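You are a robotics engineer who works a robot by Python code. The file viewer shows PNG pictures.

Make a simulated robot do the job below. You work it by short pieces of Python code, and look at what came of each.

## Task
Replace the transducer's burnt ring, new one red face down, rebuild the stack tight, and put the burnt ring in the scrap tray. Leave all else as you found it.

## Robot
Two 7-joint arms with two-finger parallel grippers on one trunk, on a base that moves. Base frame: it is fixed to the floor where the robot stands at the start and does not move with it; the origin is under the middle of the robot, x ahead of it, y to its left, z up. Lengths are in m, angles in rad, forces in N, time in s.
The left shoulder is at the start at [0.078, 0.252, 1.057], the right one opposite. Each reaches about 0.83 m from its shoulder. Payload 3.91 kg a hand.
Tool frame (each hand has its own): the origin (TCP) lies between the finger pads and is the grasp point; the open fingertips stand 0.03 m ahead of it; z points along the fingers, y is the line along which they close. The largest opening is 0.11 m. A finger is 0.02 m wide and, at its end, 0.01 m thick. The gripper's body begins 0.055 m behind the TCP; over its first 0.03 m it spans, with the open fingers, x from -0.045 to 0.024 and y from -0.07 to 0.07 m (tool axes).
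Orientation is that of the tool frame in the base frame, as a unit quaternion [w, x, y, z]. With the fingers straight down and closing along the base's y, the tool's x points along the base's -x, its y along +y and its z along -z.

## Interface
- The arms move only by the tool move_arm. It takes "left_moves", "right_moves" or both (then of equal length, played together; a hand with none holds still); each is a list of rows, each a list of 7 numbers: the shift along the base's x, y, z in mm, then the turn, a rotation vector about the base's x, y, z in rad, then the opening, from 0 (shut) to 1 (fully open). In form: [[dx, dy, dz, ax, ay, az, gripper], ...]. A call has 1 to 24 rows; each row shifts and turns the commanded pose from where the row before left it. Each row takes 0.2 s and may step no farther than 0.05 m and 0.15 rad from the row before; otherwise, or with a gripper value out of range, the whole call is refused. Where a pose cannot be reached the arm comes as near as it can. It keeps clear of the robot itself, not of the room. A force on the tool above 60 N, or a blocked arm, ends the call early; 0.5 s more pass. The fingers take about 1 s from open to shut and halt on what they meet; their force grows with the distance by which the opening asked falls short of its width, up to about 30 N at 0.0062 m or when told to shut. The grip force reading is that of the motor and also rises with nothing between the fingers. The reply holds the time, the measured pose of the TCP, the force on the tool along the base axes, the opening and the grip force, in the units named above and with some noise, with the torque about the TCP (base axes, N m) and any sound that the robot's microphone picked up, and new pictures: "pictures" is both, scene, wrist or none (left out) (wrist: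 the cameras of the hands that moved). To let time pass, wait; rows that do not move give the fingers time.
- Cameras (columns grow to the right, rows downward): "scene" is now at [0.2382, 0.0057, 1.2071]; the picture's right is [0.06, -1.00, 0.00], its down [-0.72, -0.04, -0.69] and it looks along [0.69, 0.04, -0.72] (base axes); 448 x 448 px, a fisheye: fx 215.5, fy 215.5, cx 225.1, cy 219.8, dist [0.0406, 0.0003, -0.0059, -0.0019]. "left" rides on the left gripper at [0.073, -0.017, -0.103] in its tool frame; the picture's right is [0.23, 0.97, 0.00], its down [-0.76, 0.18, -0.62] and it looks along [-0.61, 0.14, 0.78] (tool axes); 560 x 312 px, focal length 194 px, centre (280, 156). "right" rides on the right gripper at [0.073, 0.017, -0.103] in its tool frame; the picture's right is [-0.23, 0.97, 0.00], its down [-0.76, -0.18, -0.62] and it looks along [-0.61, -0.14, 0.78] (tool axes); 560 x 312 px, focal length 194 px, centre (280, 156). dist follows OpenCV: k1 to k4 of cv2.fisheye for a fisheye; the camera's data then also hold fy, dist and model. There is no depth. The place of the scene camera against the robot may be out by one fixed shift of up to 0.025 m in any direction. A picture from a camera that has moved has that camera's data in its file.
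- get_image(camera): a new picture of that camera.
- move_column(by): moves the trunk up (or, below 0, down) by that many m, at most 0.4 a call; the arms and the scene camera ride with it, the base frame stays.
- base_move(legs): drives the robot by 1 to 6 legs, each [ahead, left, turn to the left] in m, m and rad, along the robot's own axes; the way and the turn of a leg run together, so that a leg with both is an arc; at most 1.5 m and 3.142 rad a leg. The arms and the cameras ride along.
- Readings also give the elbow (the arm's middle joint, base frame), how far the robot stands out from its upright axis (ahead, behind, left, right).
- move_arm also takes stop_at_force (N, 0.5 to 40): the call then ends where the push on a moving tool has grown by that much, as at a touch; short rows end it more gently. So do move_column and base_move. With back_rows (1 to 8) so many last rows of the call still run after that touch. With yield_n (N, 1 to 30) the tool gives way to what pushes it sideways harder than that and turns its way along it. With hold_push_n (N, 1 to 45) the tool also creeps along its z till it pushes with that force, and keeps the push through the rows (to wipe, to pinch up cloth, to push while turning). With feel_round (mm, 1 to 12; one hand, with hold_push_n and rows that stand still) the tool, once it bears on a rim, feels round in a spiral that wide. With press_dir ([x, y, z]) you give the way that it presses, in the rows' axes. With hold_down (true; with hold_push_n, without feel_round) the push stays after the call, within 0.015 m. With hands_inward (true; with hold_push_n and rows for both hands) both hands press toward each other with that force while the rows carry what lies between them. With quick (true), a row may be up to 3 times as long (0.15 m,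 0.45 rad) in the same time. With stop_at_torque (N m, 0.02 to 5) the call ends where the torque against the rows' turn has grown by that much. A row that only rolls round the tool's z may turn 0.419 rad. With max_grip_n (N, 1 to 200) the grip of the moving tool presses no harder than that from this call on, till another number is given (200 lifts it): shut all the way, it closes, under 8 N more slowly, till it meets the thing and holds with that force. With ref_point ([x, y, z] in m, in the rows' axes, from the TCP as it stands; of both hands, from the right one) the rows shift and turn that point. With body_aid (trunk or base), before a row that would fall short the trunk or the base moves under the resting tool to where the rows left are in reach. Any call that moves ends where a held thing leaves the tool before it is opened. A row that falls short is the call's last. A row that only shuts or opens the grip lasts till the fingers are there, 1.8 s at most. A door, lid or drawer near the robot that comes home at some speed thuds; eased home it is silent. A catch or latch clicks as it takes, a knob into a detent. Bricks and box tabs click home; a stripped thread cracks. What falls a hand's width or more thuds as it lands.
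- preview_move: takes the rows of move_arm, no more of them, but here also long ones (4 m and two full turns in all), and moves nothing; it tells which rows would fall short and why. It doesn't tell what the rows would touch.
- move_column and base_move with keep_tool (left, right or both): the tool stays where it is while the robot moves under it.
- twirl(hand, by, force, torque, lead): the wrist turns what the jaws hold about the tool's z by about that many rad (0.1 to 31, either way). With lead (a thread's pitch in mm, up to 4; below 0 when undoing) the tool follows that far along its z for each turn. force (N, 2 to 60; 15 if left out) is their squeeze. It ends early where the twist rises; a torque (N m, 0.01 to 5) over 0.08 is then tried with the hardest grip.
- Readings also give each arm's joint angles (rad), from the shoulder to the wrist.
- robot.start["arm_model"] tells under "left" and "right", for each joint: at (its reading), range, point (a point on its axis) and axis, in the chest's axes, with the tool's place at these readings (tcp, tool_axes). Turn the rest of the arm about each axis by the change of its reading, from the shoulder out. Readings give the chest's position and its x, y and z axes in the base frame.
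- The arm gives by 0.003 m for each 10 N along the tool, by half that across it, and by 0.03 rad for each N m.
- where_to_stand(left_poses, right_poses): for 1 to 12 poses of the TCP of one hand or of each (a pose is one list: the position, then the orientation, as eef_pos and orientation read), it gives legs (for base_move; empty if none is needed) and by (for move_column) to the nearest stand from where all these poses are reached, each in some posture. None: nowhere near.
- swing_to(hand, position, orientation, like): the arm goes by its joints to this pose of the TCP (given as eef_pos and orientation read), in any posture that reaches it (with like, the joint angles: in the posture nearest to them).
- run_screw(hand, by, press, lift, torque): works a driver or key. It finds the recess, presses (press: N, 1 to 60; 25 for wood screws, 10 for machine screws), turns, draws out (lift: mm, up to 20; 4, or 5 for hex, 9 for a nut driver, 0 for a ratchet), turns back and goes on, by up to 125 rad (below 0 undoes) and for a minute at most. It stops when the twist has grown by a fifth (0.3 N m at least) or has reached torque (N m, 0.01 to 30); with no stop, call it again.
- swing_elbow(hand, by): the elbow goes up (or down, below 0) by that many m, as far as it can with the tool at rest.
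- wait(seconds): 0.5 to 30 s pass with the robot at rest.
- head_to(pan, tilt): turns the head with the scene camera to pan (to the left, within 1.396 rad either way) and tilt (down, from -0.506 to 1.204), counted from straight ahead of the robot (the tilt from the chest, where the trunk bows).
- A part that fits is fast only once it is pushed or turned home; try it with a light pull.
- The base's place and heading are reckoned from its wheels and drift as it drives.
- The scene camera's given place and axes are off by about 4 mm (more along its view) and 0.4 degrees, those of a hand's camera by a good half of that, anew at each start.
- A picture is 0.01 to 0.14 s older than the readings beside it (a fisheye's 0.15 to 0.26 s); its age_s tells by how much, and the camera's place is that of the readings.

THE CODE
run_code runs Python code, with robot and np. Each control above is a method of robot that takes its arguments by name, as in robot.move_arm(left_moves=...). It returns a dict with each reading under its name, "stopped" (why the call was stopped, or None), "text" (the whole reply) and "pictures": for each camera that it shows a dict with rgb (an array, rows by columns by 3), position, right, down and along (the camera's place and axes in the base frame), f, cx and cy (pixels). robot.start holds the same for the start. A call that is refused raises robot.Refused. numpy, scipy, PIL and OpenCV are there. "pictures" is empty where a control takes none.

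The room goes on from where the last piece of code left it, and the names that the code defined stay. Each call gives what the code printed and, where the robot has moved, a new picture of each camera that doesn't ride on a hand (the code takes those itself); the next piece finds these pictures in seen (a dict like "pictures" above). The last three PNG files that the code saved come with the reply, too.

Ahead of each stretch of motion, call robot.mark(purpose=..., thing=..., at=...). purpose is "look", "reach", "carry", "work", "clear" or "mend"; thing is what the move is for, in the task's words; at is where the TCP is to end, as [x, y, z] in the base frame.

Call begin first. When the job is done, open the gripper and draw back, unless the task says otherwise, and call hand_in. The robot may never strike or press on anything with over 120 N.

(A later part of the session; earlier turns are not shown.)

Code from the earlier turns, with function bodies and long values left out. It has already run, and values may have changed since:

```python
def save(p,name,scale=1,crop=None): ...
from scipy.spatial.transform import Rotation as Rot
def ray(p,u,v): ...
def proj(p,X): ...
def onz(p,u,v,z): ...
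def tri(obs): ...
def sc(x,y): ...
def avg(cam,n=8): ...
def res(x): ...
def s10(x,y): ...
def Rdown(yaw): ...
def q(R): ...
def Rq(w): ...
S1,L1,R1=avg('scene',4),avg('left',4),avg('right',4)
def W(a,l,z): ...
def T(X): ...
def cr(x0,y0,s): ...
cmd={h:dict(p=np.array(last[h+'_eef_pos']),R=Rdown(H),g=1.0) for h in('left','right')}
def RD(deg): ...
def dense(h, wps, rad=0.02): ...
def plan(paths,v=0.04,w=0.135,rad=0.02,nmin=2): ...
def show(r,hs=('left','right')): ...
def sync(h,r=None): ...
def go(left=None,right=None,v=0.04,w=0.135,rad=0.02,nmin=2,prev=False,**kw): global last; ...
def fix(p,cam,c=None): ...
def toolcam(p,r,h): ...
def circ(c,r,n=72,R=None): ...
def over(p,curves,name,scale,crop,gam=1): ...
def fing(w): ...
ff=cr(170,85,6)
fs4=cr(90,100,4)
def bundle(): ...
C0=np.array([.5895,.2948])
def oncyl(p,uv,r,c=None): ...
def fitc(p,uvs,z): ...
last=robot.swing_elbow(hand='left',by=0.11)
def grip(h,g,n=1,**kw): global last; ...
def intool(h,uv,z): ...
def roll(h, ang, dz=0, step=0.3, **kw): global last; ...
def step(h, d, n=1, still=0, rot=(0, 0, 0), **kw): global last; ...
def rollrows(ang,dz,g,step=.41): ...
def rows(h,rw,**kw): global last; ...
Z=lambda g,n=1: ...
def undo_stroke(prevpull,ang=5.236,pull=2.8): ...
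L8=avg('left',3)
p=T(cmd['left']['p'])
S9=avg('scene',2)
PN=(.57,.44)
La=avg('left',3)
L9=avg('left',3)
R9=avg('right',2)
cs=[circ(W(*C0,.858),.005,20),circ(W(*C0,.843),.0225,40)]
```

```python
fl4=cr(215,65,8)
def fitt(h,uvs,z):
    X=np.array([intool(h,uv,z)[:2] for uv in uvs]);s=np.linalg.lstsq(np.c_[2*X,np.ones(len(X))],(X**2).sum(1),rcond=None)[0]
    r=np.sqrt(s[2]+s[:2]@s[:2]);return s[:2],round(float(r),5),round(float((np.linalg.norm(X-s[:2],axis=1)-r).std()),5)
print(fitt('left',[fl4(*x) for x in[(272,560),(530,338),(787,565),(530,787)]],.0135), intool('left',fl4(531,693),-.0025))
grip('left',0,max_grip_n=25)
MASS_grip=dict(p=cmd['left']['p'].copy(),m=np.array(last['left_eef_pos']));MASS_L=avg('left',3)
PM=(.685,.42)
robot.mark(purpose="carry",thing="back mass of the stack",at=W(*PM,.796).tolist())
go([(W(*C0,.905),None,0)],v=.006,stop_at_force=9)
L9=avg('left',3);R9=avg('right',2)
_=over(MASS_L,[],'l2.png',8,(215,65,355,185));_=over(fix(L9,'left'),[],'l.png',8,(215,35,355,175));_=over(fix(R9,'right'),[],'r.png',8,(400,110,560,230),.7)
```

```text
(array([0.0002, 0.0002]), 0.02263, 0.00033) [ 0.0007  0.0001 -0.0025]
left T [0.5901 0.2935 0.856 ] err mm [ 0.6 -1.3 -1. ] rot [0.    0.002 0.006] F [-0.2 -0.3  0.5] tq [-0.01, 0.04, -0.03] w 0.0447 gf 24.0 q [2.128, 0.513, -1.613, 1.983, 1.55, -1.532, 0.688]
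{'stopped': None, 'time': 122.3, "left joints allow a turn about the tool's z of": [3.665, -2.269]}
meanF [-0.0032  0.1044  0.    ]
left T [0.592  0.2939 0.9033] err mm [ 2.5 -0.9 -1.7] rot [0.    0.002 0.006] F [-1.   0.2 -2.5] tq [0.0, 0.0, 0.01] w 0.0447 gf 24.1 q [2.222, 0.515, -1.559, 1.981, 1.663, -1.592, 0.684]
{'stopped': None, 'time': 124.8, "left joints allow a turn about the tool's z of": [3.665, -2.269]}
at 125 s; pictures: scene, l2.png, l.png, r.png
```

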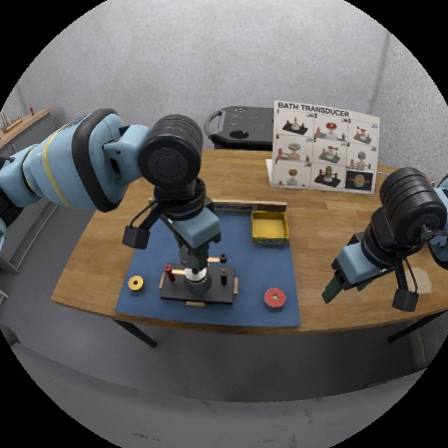

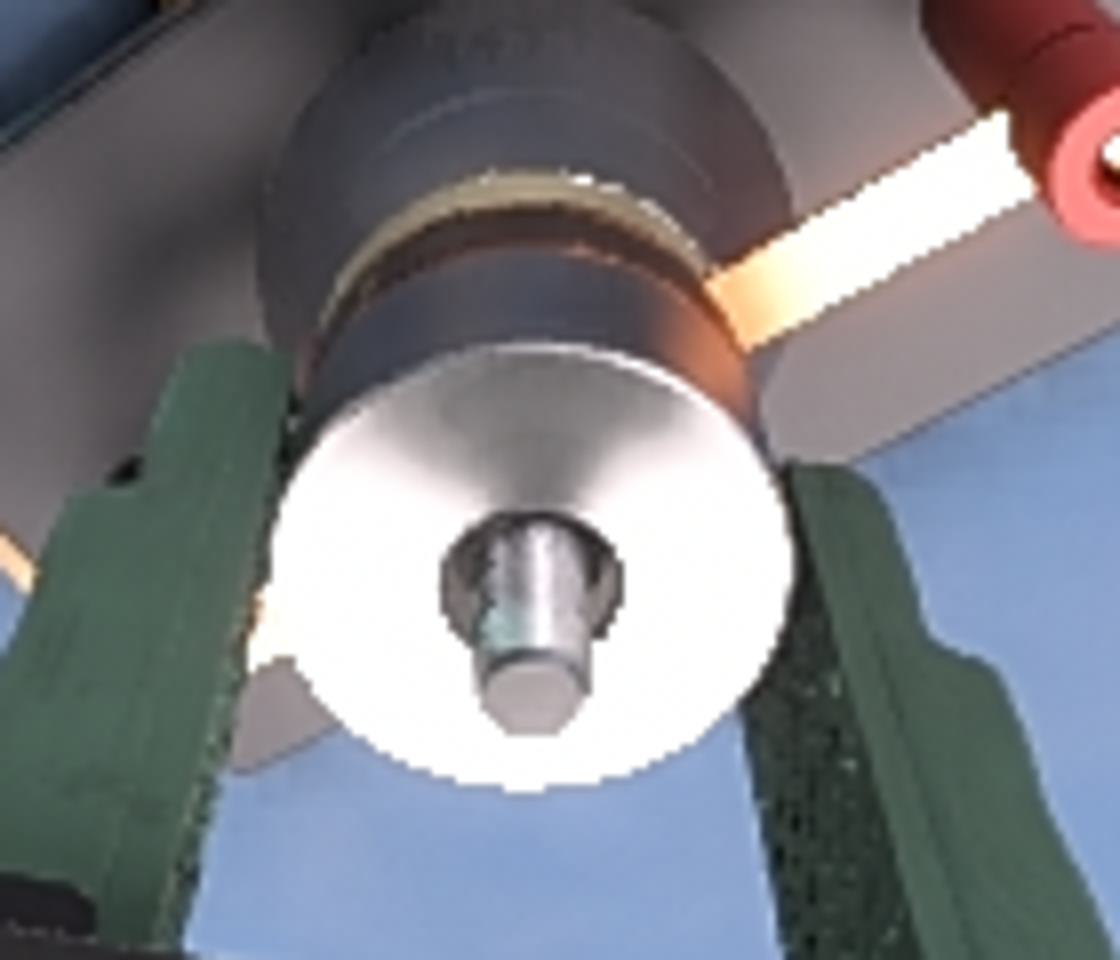

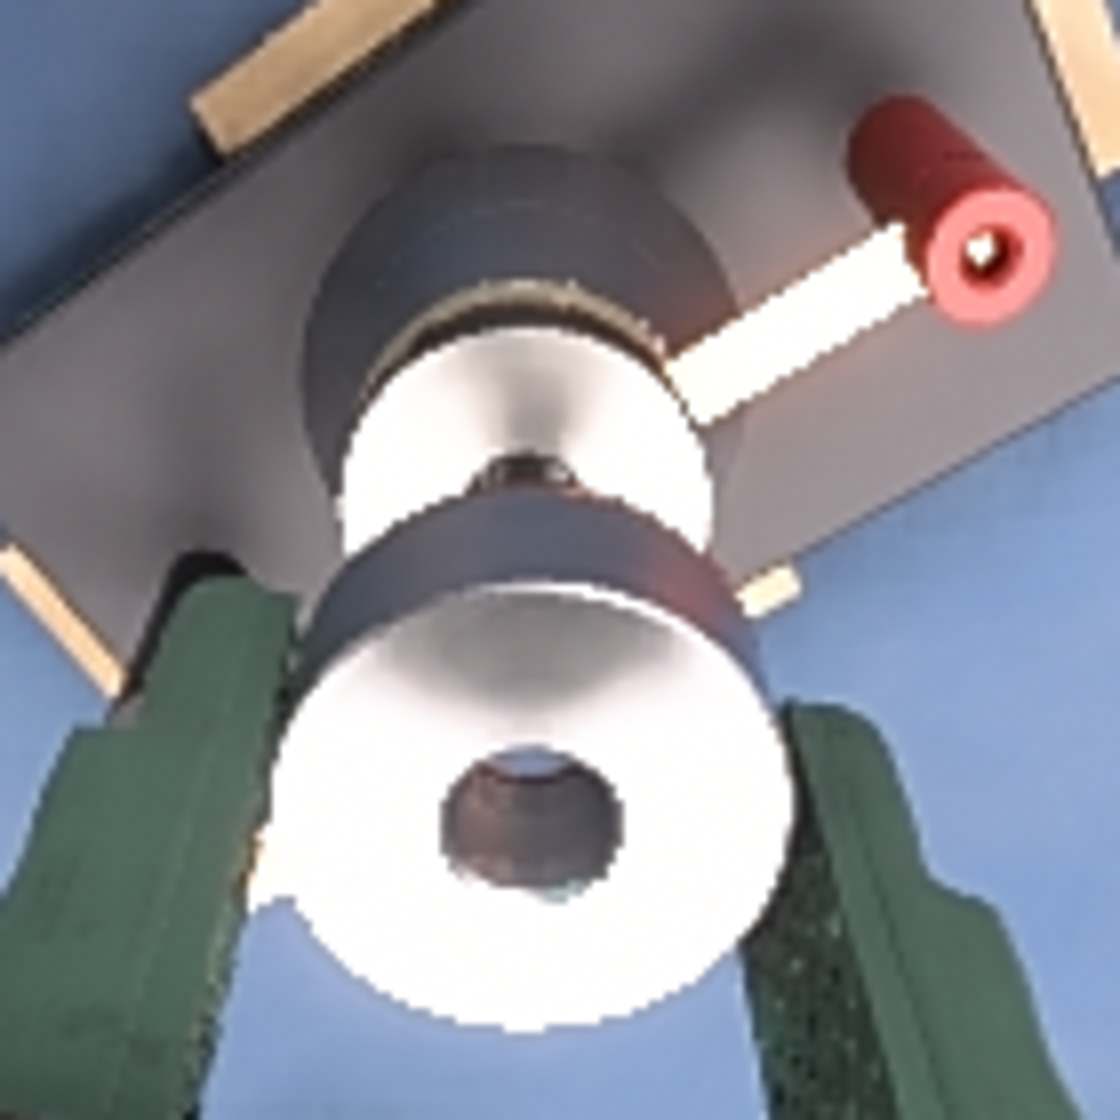

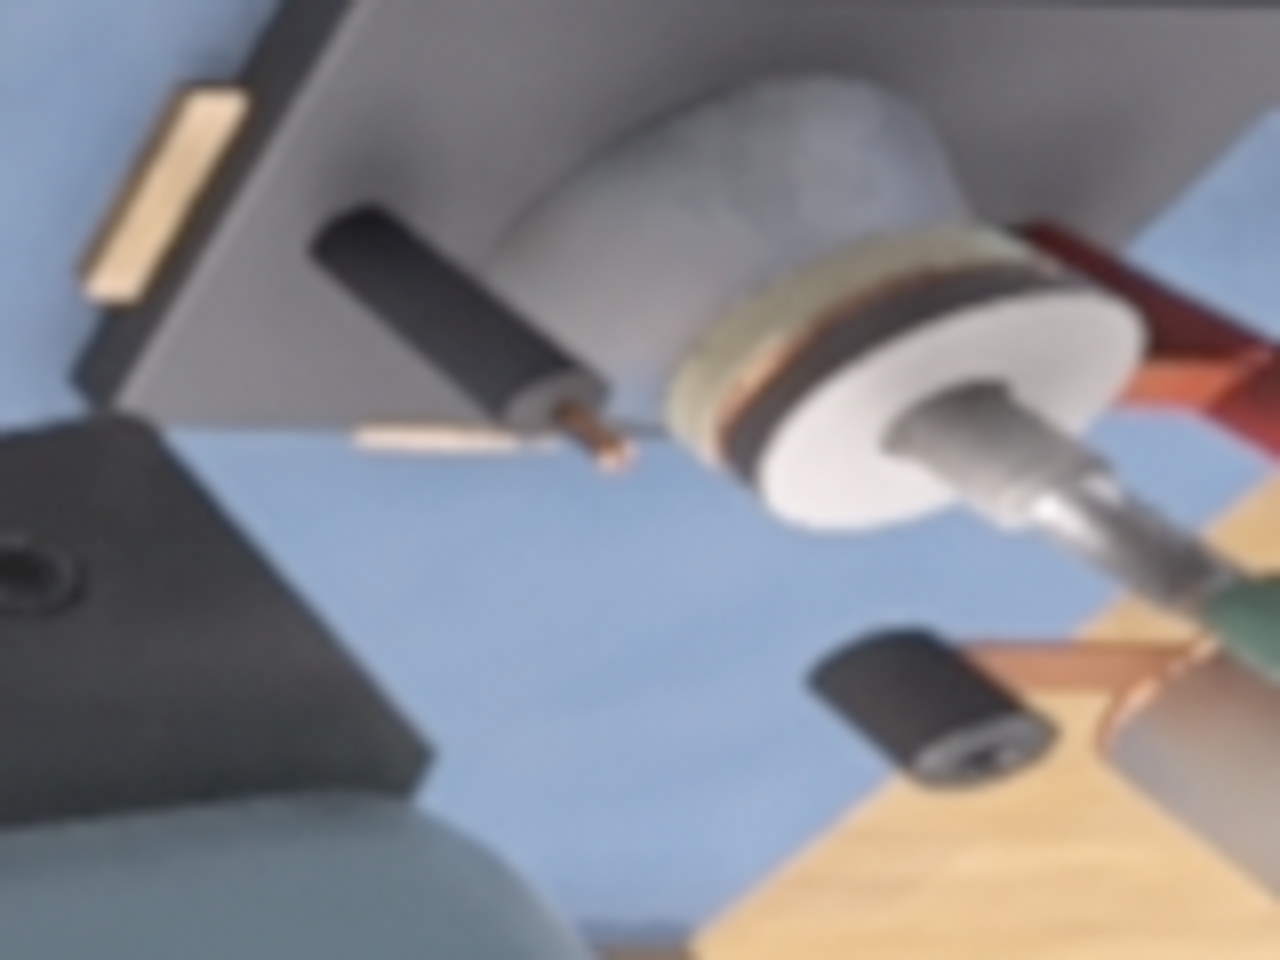

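```python
def toolpts(h,P_,r=None):
    r=r or last;return Rq(r[h+'_orientation']).apply(P_)+np.array(r[h+'_eef_pos'])
S9=avg('scene',3)
cs=[toolpts('left',fing(.0447)),toolpts('left',circ([0,0,.0135],.0225,40)),toolpts('left',circ([0,0,.0345],.0225,40))]
_=over(fix(R9,'right'),cs,'r.png',12,(470,150,560,240),.7);_=over(fix(S9,'scene'),cs,'s.png',12,(160,220,245,300),.7);_=over(fix(L9,'left'),cs,'l.png',11,(225,75,335,170),.8)
print(last['text'])
```

```text
time: 124.8
left_eef_pos: [0.6546, 0.0914, 0.9033]
left_orientation: [-0.001, 0.523, 0.852, 0.0]
left_wrist_force: [-0.9, 0.5, -2.5]
left_wrist_torque: [0.0, 0.0, 0.01]
left_gripper_width: 0.0447
left_finger_force: 24.1
left_joint angles: [2.222, 0.515, -1.559, 1.981, 1.663, -1.592, 0.684]
left_elbow: [0.6908, 0.3975, 1.0865]
right_eef_pos: [0.5071, -0.1565, 0.8884]
right_orientation: [0.0, 0.029, 1.0, 0.001]
right_wrist_force: [-0.7, 0.4, -0.5]
right_wrist_torque: [0.01, 0.03, -0.04]
right_gripper_width: 0.0675
right_finger_force: 0.0
right_joint angles: [2.142, 0.902, -1.501, 2.327, -1.517, 1.62, -1.977]
right_elbow: [0.3449, -0.4202, 1.0616]
left joints allow a turn about the tool's z of: [3.665, -2.269]
trunk travel left (down, up): [-0.321, 0.193]
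robot x, y, heading: [0.2083, 0.1478, -0.322]
stands out: [0.499, 0.312, 0.449, 0.56]
chest position: [0.2636, 0.1302, 1.07]
chest axes: [[0.8009, -0.2656, -0.5367], [0.3148, 0.9492, 0.0], [0.5094, -0.1689, 0.8438]]
head pan, tilt: [0.058, 0.808]
at 125 s; pictures: r.png, s.png, l.png
```

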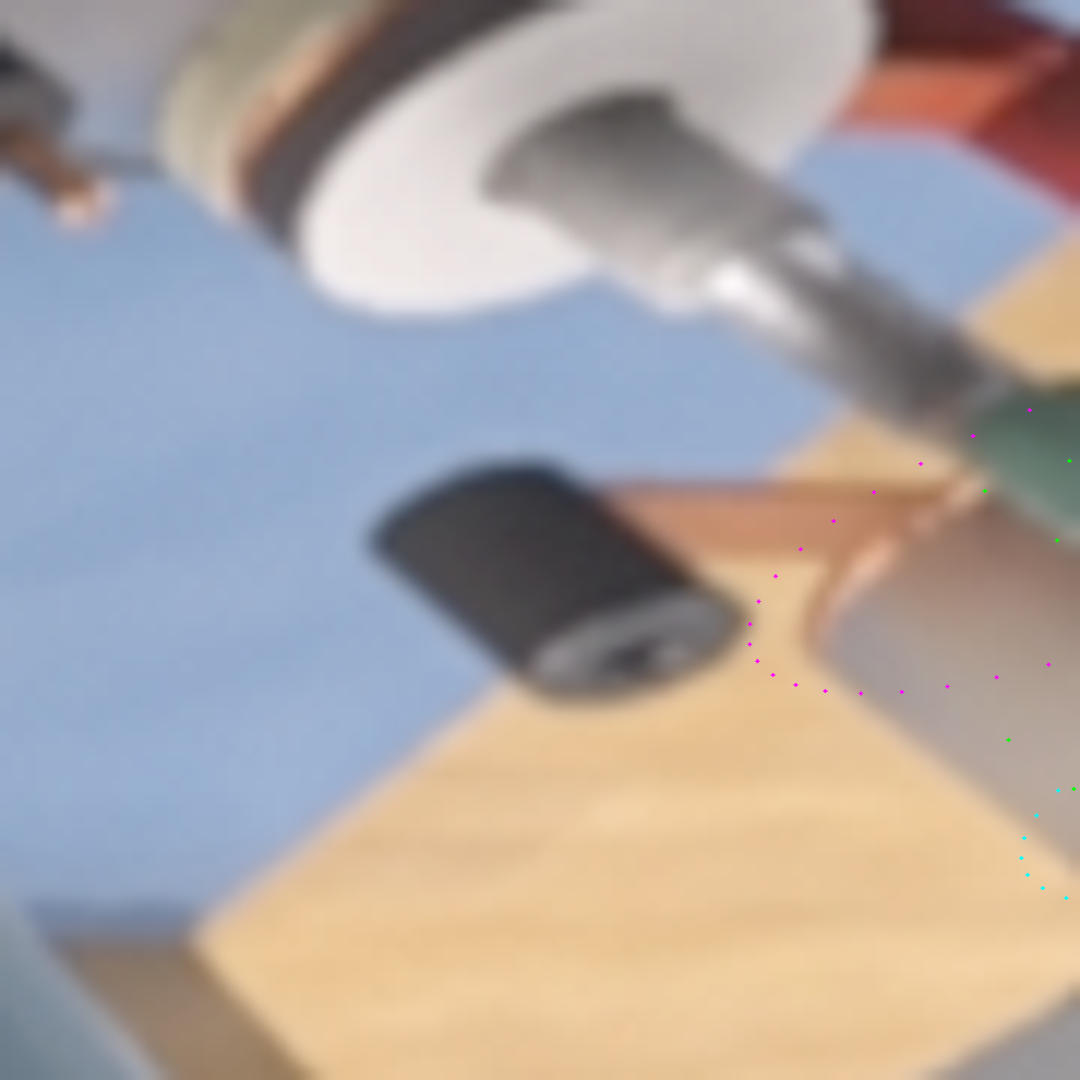

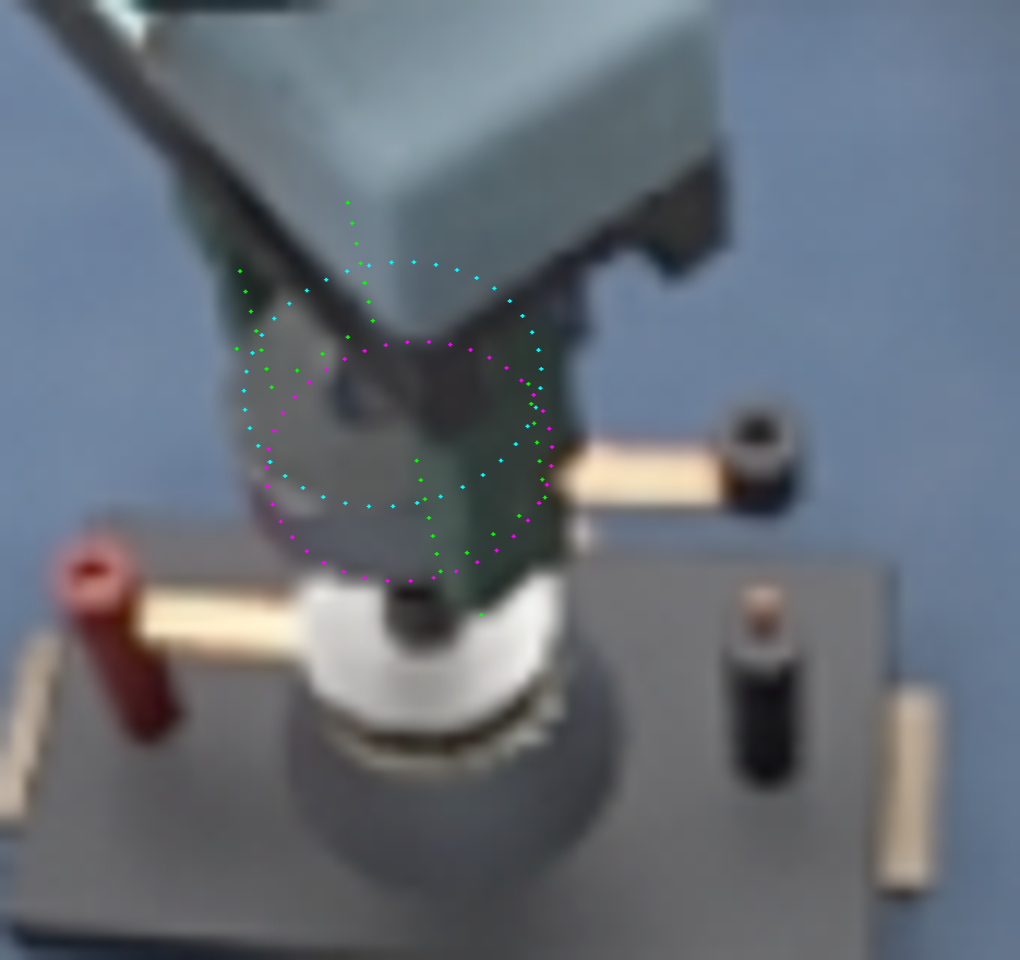

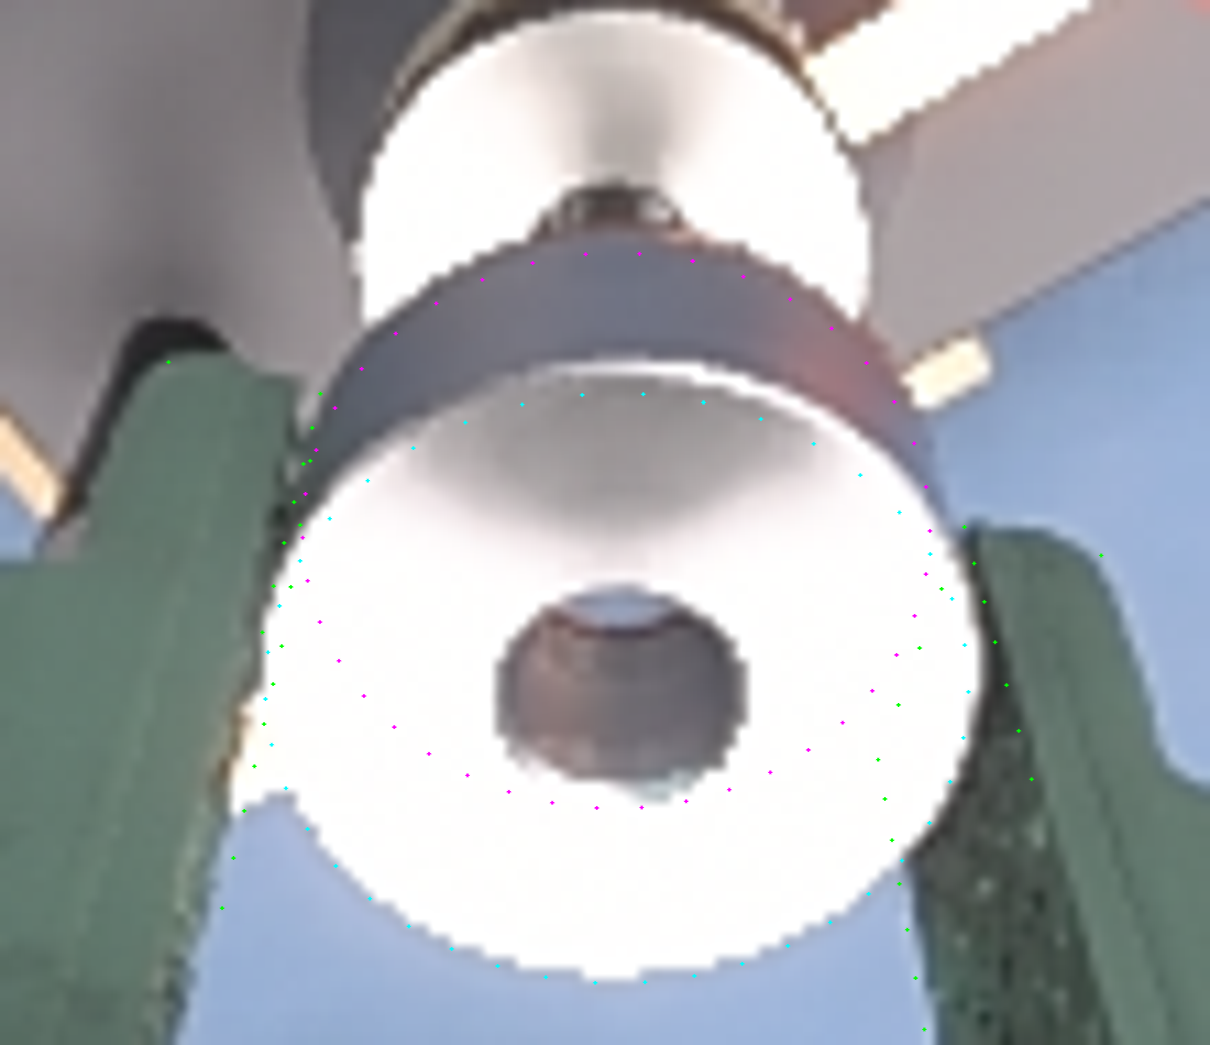

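```python
PAIR_L=L9;PAIR_R=R9;PAIR_S=S9;PAIR_r=last
PM=(.69,.41)
robot.mark(purpose="carry",thing="back mass and electrode of the stack",at=W(*PM,.794).tolist())
go([(W(.675,.39,.903),None,0),(W(*PM,.85),None,0),(W(*PM,.803),None,0)],rad=.04,v=.03)
save(avg('left',2),'l2.png',2);save(avg('scene',2),'s.png',5,(80,180,300,330))
```

```text
left T [0.6934 0.4091 0.8007] err mm [ 3.4 -0.9 -2.3] rot [0.    0.002 0.006] F [ 0.2 -0.  -2.9] tq [0.01, 0.0, 0.0] w 0.0447 gf 24.0 q [2.059, 0.689, -1.66, 1.676, 1.497, -1.44, 0.209]
{'stopped': None, 'time': 127.1, "left joints allow a turn about the tool's z of": [3.142, -2.793]}
at 127 s; pictures: scene, l2.png, s.png
```

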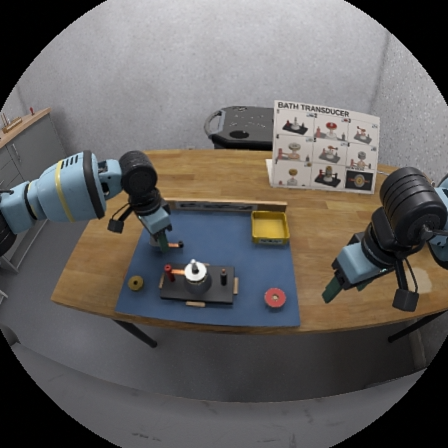

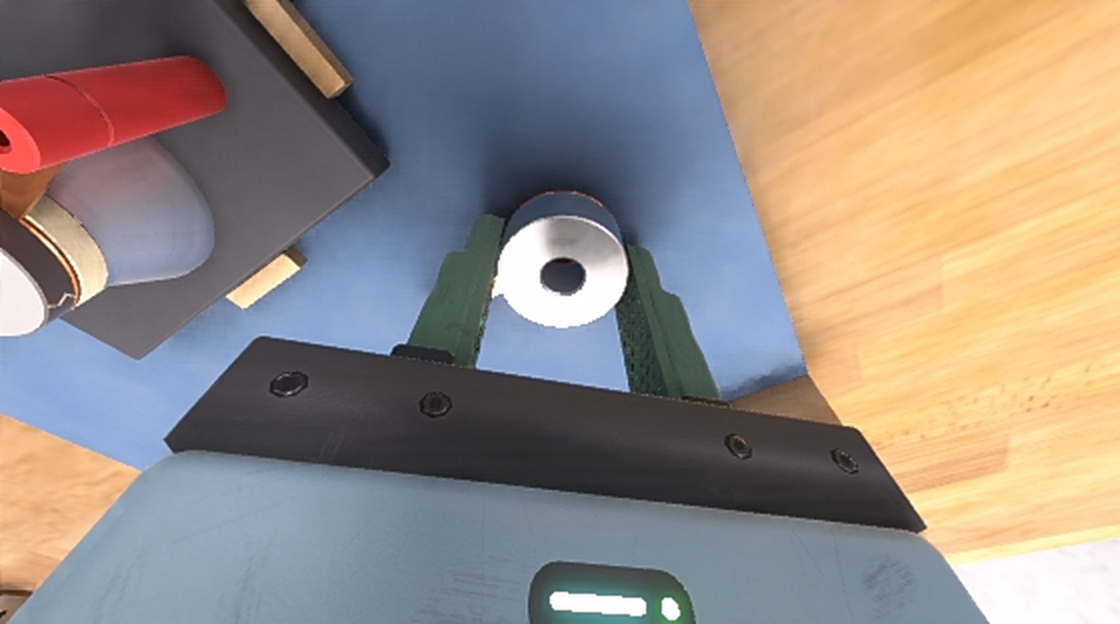

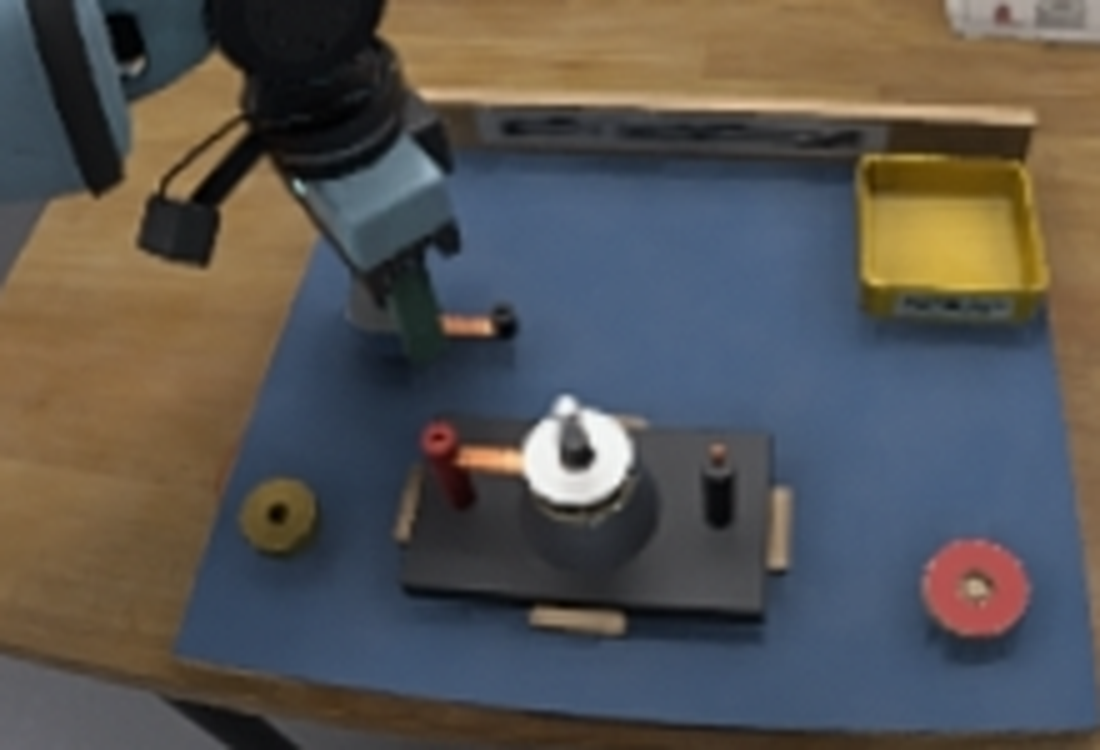

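```python
step('left',(0,0,-16),6,stop_at_force=4)
PAIRPOSE=dict(p=np.array(last['left_eef_pos']),R=Rq(last['left_orientation']))
Lb=avg('left',3);save(Lb,'l2.png',7,(0,20,170,180));save(Lb,'l.png',8,(215,65,355,185))
```

```text
left T [0.6934 0.4092 0.7933] err mm [ 3.4 -0.8  6.3] rot [0.    0.002 0.006] F [ 0.   0.9 -3.3] tq [-0.01, -0.03, 0.02] w 0.0447 gf 23.7 q [2.044, 0.688, -1.662, 1.67, 1.484, -1.429, 0.208]
{'stopped': "stopped in row 5 (left hand): the force on the tool changed by as much as was asked; the commanded pose now lies on the row's line, as far along as the tool got", 'time': 128.7, "left joints allow a turn about the tool's z of": [3.142, -2.793], 'stopped in row 5 (left hand)': "the force on the tool changed by as much as was asked; the commanded pose now lies on the row's line, as far along as the tool got"}
at 129 s; pictures: scene, l2.png, l.png
```

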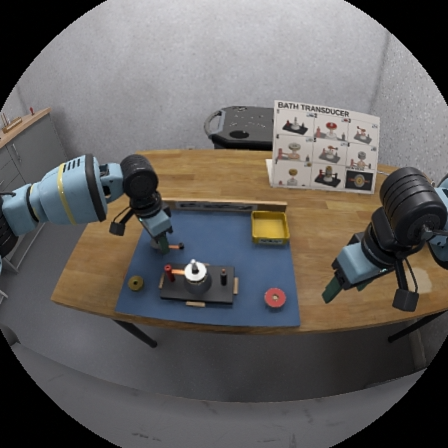

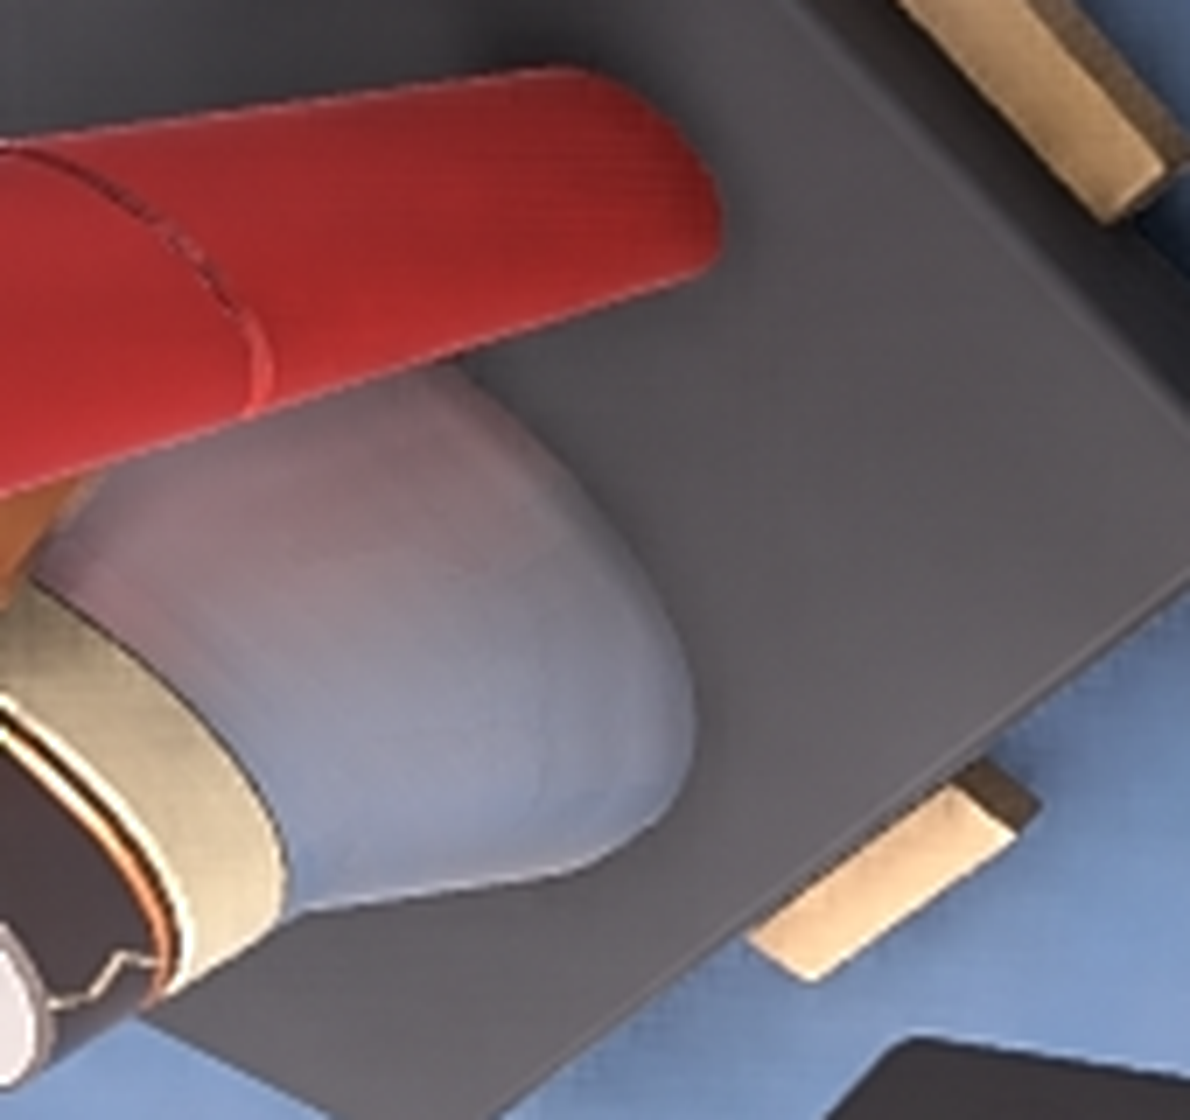

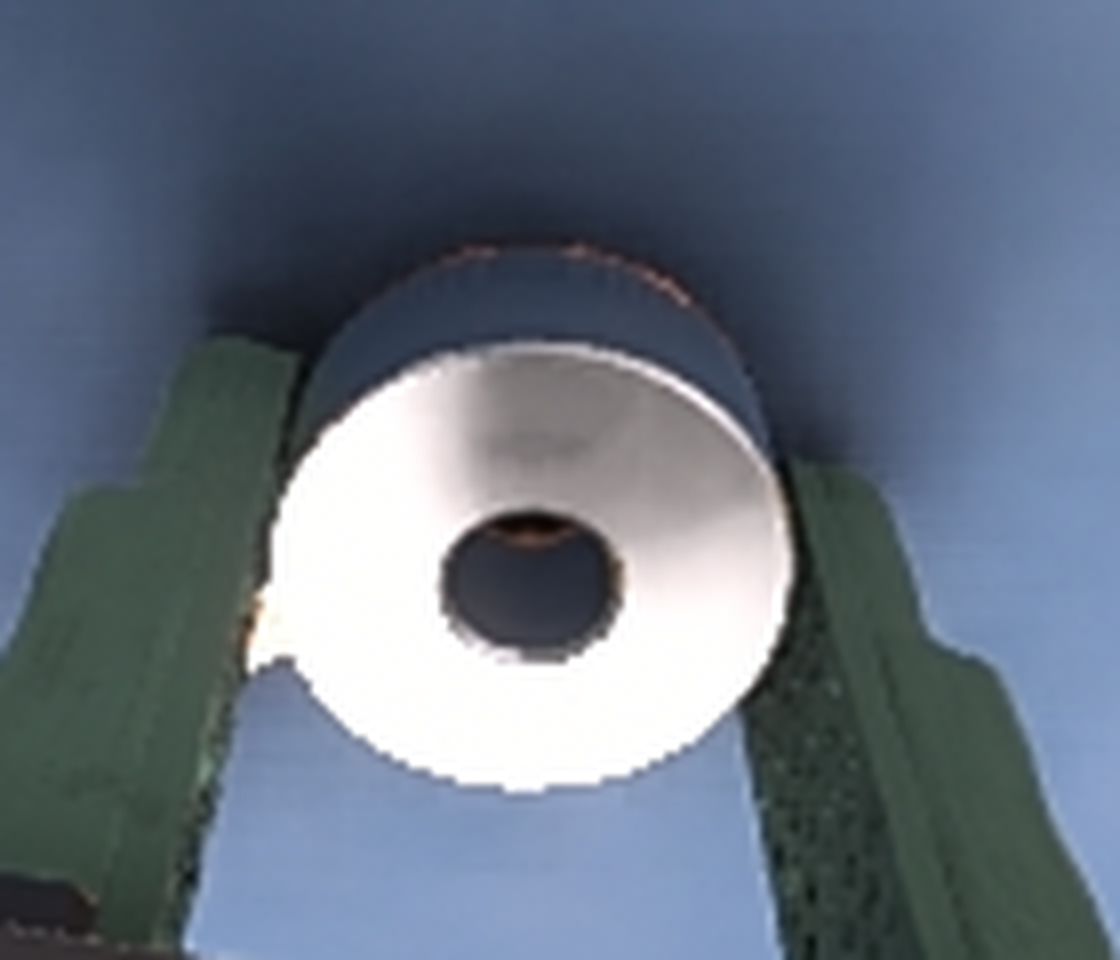

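```python
S1f,R1f,L1f=fix(S1,'scene'),fix(R1,'right'),fix(L1,'left')
for n,a,b in[('NR',fs4(799,556),ff(646,258)),('NL',fs4(648,549),ff(893,203)),('FL',fs4(646,443),ff(921,409)),('FR',fs4(783,446),ff(692,446))]:
    X,e=tri([(S1f,*a),(R1f,*b)]);print(n,T(X),e)
Rb=avg('right',4);Sb=avg('scene',4)
cs=[circ(W(*C0,.8215),.0222,50),circ(W(*C0,.8135),.0222,50),circ(W(*C0,.804),.0232,50),circ(W(*C0,.838),.0065,20),circ(W(*C0,.859),.0045,20)]
_=over(fix(Rb,'right'),cs,'r.png',12,(455,120,560,200),.7)
_=over(fix(Lb,'left'),cs,'l.png',10,(0,70,110,180),.7)
def RX(deg): return Rot.from_rotvec(W(np.radians(deg),0,0))
RLH=RX(-90)*RD(0);RRH=RX(90)*RD(-90)
p=T(cmd['left']['p'])
lw=[(W(p[0],p[1],.85),RD(-45),.55),(W(.66,.45,.89),RX(-15)*RD(-38),.6),(W(.59,.46,.90),RLH,.6)]
go(lw,prev=True)
go(lw+[(W(.58,.23,.94),RLH,.6)],prev=True)
```

```text
NR [0.7181 0.0769 0.7801] [0.3, 0.3]
NL [0.7166 0.174  0.7819] [1.8, 1.8]
FL [0.8176 0.1744 0.7792] [0.0, 0.0]
FR [0.8073 0.077  0.7904] [1.7, 1.7]
16 every row is in reach
22 every row is in reach
at 129 s; pictures: scene, r.png, l.png
```

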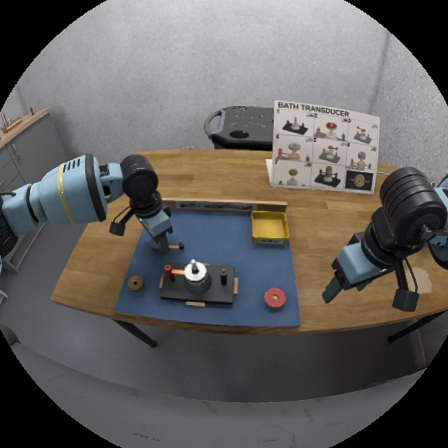

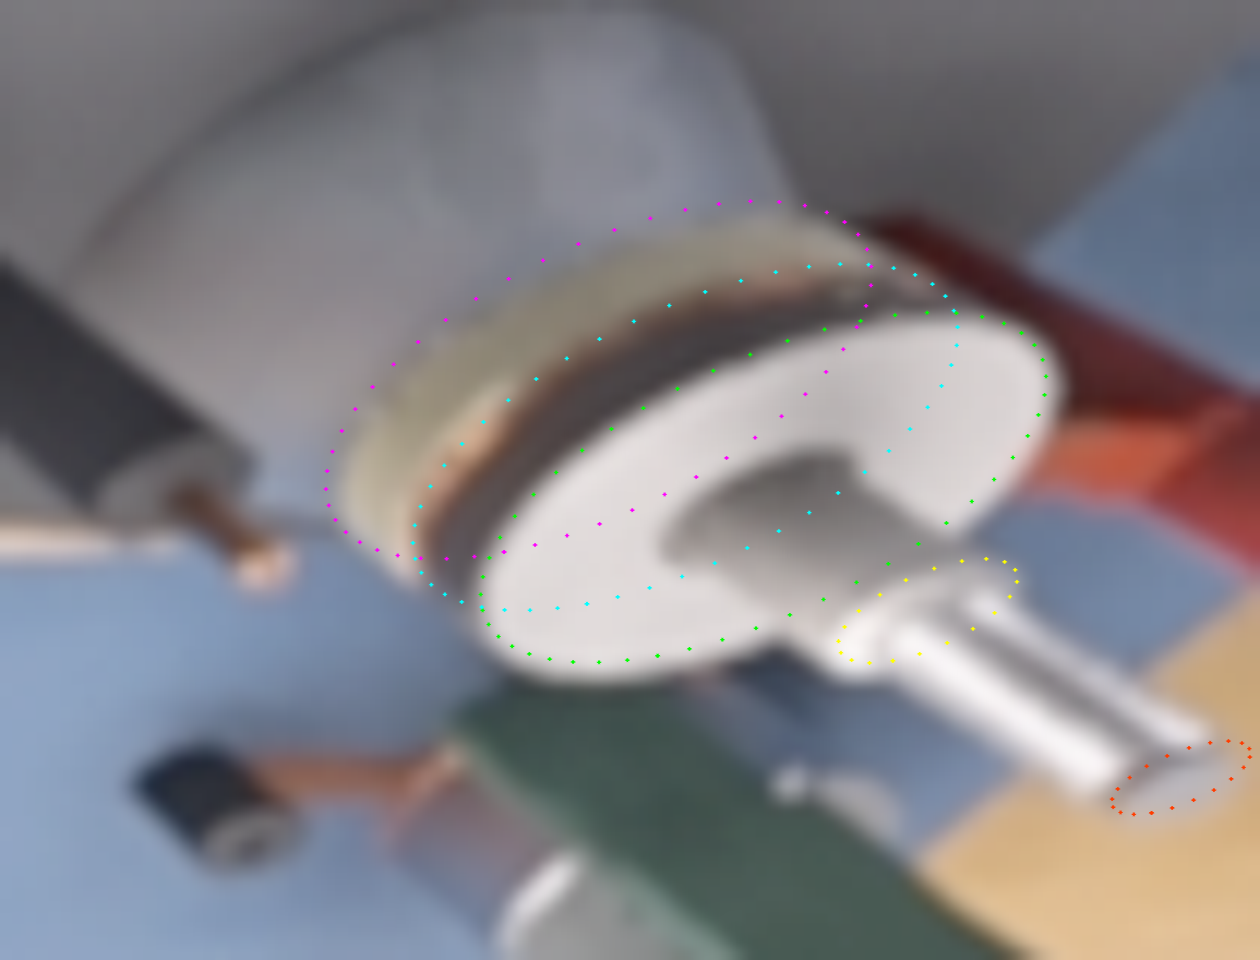

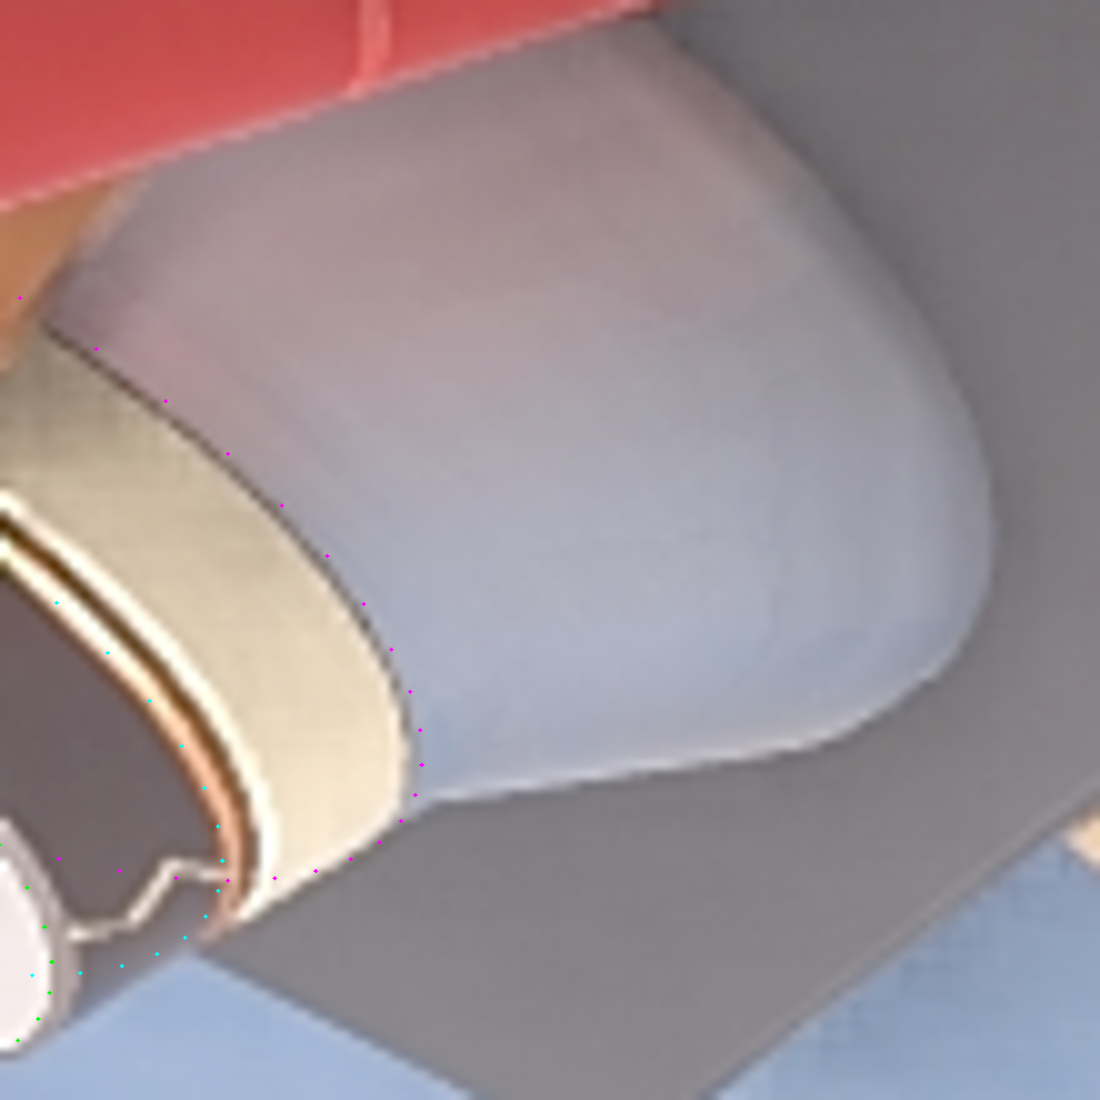

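```python
robot.mark(purpose="clear",thing="back mass and electrode of the stack",at=W(.59,.47,.90).tolist())
rows('left',[[0,0,-1.2,0,0,0,0]]+Z(.52))
PAIRPOSE['open']=np.array(last['left_eef_pos']);PAIRPOSE['cmd']=cmd['left']['p'].copy()
PAIR_open=avg('left',3);save(PAIR_open,'l2.png',8,(215,65,355,185))
sync('left');p=T(cmd['left']['p'])
lw=[(W(p[0],p[1],.85),RD(-45),.55),(W(.66,.46,.89),RX(-15)*RD(-38),.6),(W(.59,.47,.90),RLH,.6)]
go(lw)
rw=[(W(.55,.11,.915),RD(-5),.6),(W(*C0,.915),RD(-40),.56),(W(*C0,.862),RD(-40),.54)]
go(right=rw,prev=True)
save(avg('left',2),'l.png',2);print(last['left_elbow'])
```

```text
left T [0.6913 0.4095 0.7916] err mm [-2.   0.4 -0.5] rot [-0.    -0.002  0.   ] F [-0.1 -0.3  0. ] tq [0.03, 0.01, -0.01] w 0.0576 gf 0.1 q [2.04, 0.689, -1.662, 1.674, 1.48, -1.428, 0.211]
{'stopped': None, 'time': 129.3, "left joints allow a turn about the tool's z of": [3.142, -2.793]}
left T [0.5894 0.4702 0.9015] err mm [-0.6  0.2  1.5] rot [-0.    -0.006  0.004] F [ 0.2 -0.6  0.8] tq [-0.01, 0.0, 0.01] w 0.0656 gf 0.2 q [1.038, 1.234, -0.723, 1.805, 2.864, -1.122, -0.162]
{'stopped': None, 'time': 133.0, "left joints allow a turn about the tool's z of": [3.665, -3.142]}
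11 every row is in reach
[0.531, 0.6302, 0.9505]
at 133 s; pictures: scene, l2.png, l.png
```

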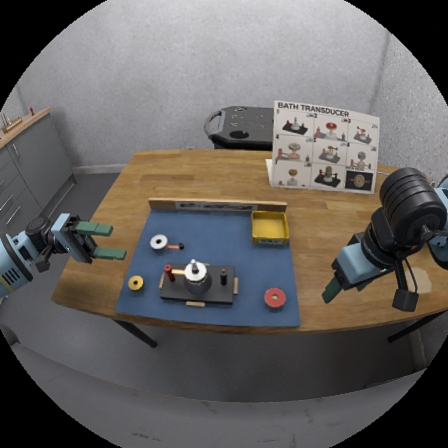

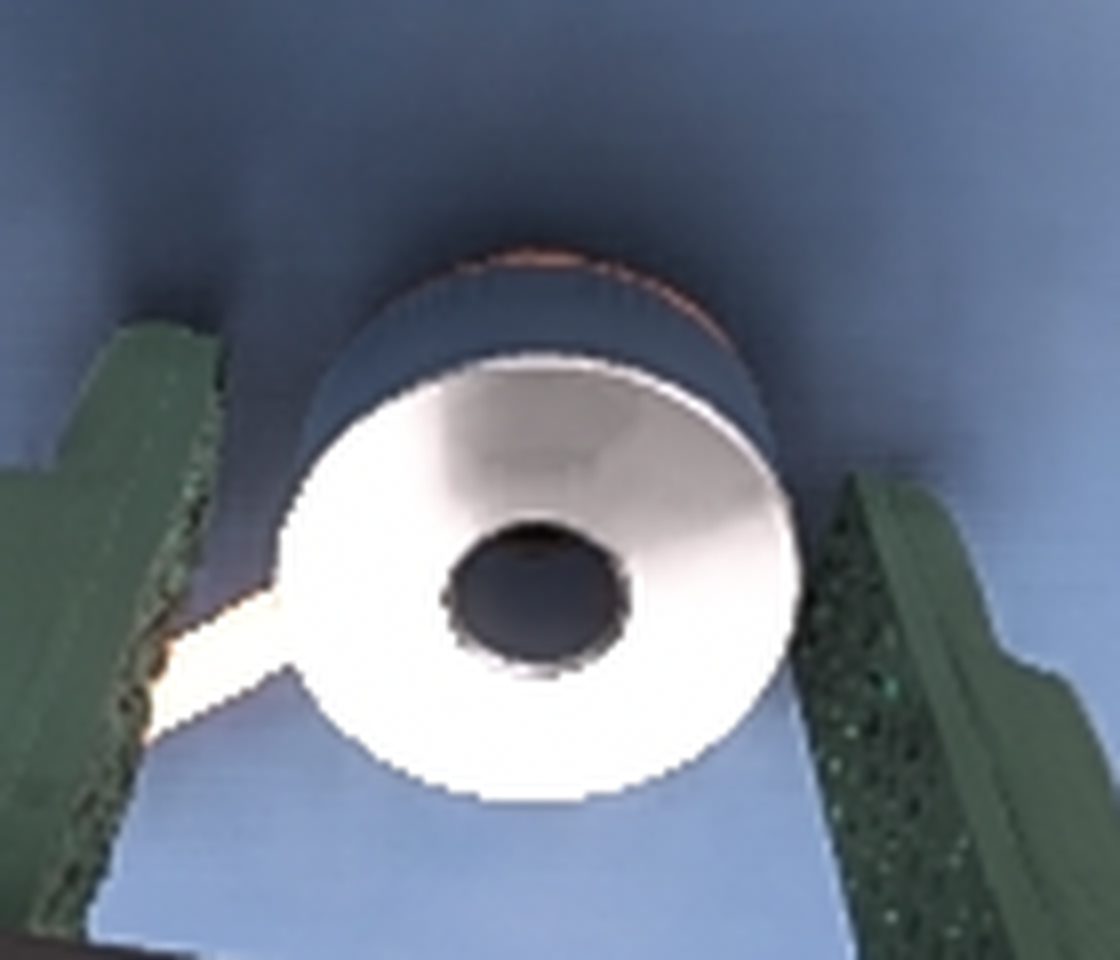

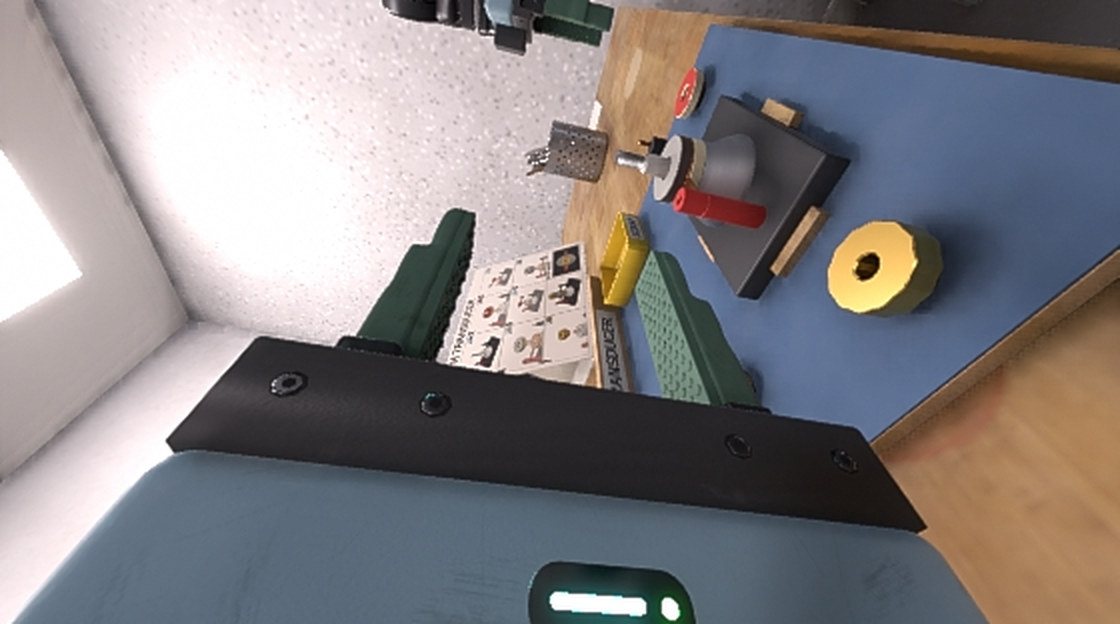

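```python
Lc=avg('left',4);Sc2=avg('scene',4)
robot.mark(purpose="reach",thing="burnt ring",at=W(*C0,.846).tolist())
rw=[(W(.55,.11,.915),RD(-5),.6),(W(*C0,.915),RD(-40),.56),(W(*C0,.856),RD(-40),.54)]
go(right=rw,rad=.025)
L9=avg('left',3);R9=avg('right',3)
cs=[circ(W(*C0,.8215),.0227,50),circ(W(*C0,.8135),.0227,50),circ(W(*C0,.859),.0045,20),toolpts('right',fing(last['right_gripper_width']))]
_=over(fix(R9,'right'),cs,'r.png',8,(205,45,345,175),.8);_=over(fix(L9,'left'),cs,'l.png',14,(290,45,380,120),.7)
```

```text
right T [0.5889 0.2962 0.8559] err mm [-0.6  1.4 -0.1] rot [ 0.004  0.001 -0.002] F [ 0.7 -0.6  0.4] tq [-0.03, -0.03, 0.01] w 0.0612 gf 0.0 q [2.145, -0.012, -1.609, 1.555, -1.564, 1.527, -0.873]
{'stopped': None, 'time': 135.7, "right joints allow a turn about the tool's z of": [3.84, -2.094]}
at 136 s; pictures: scene, r.png, l.png
```

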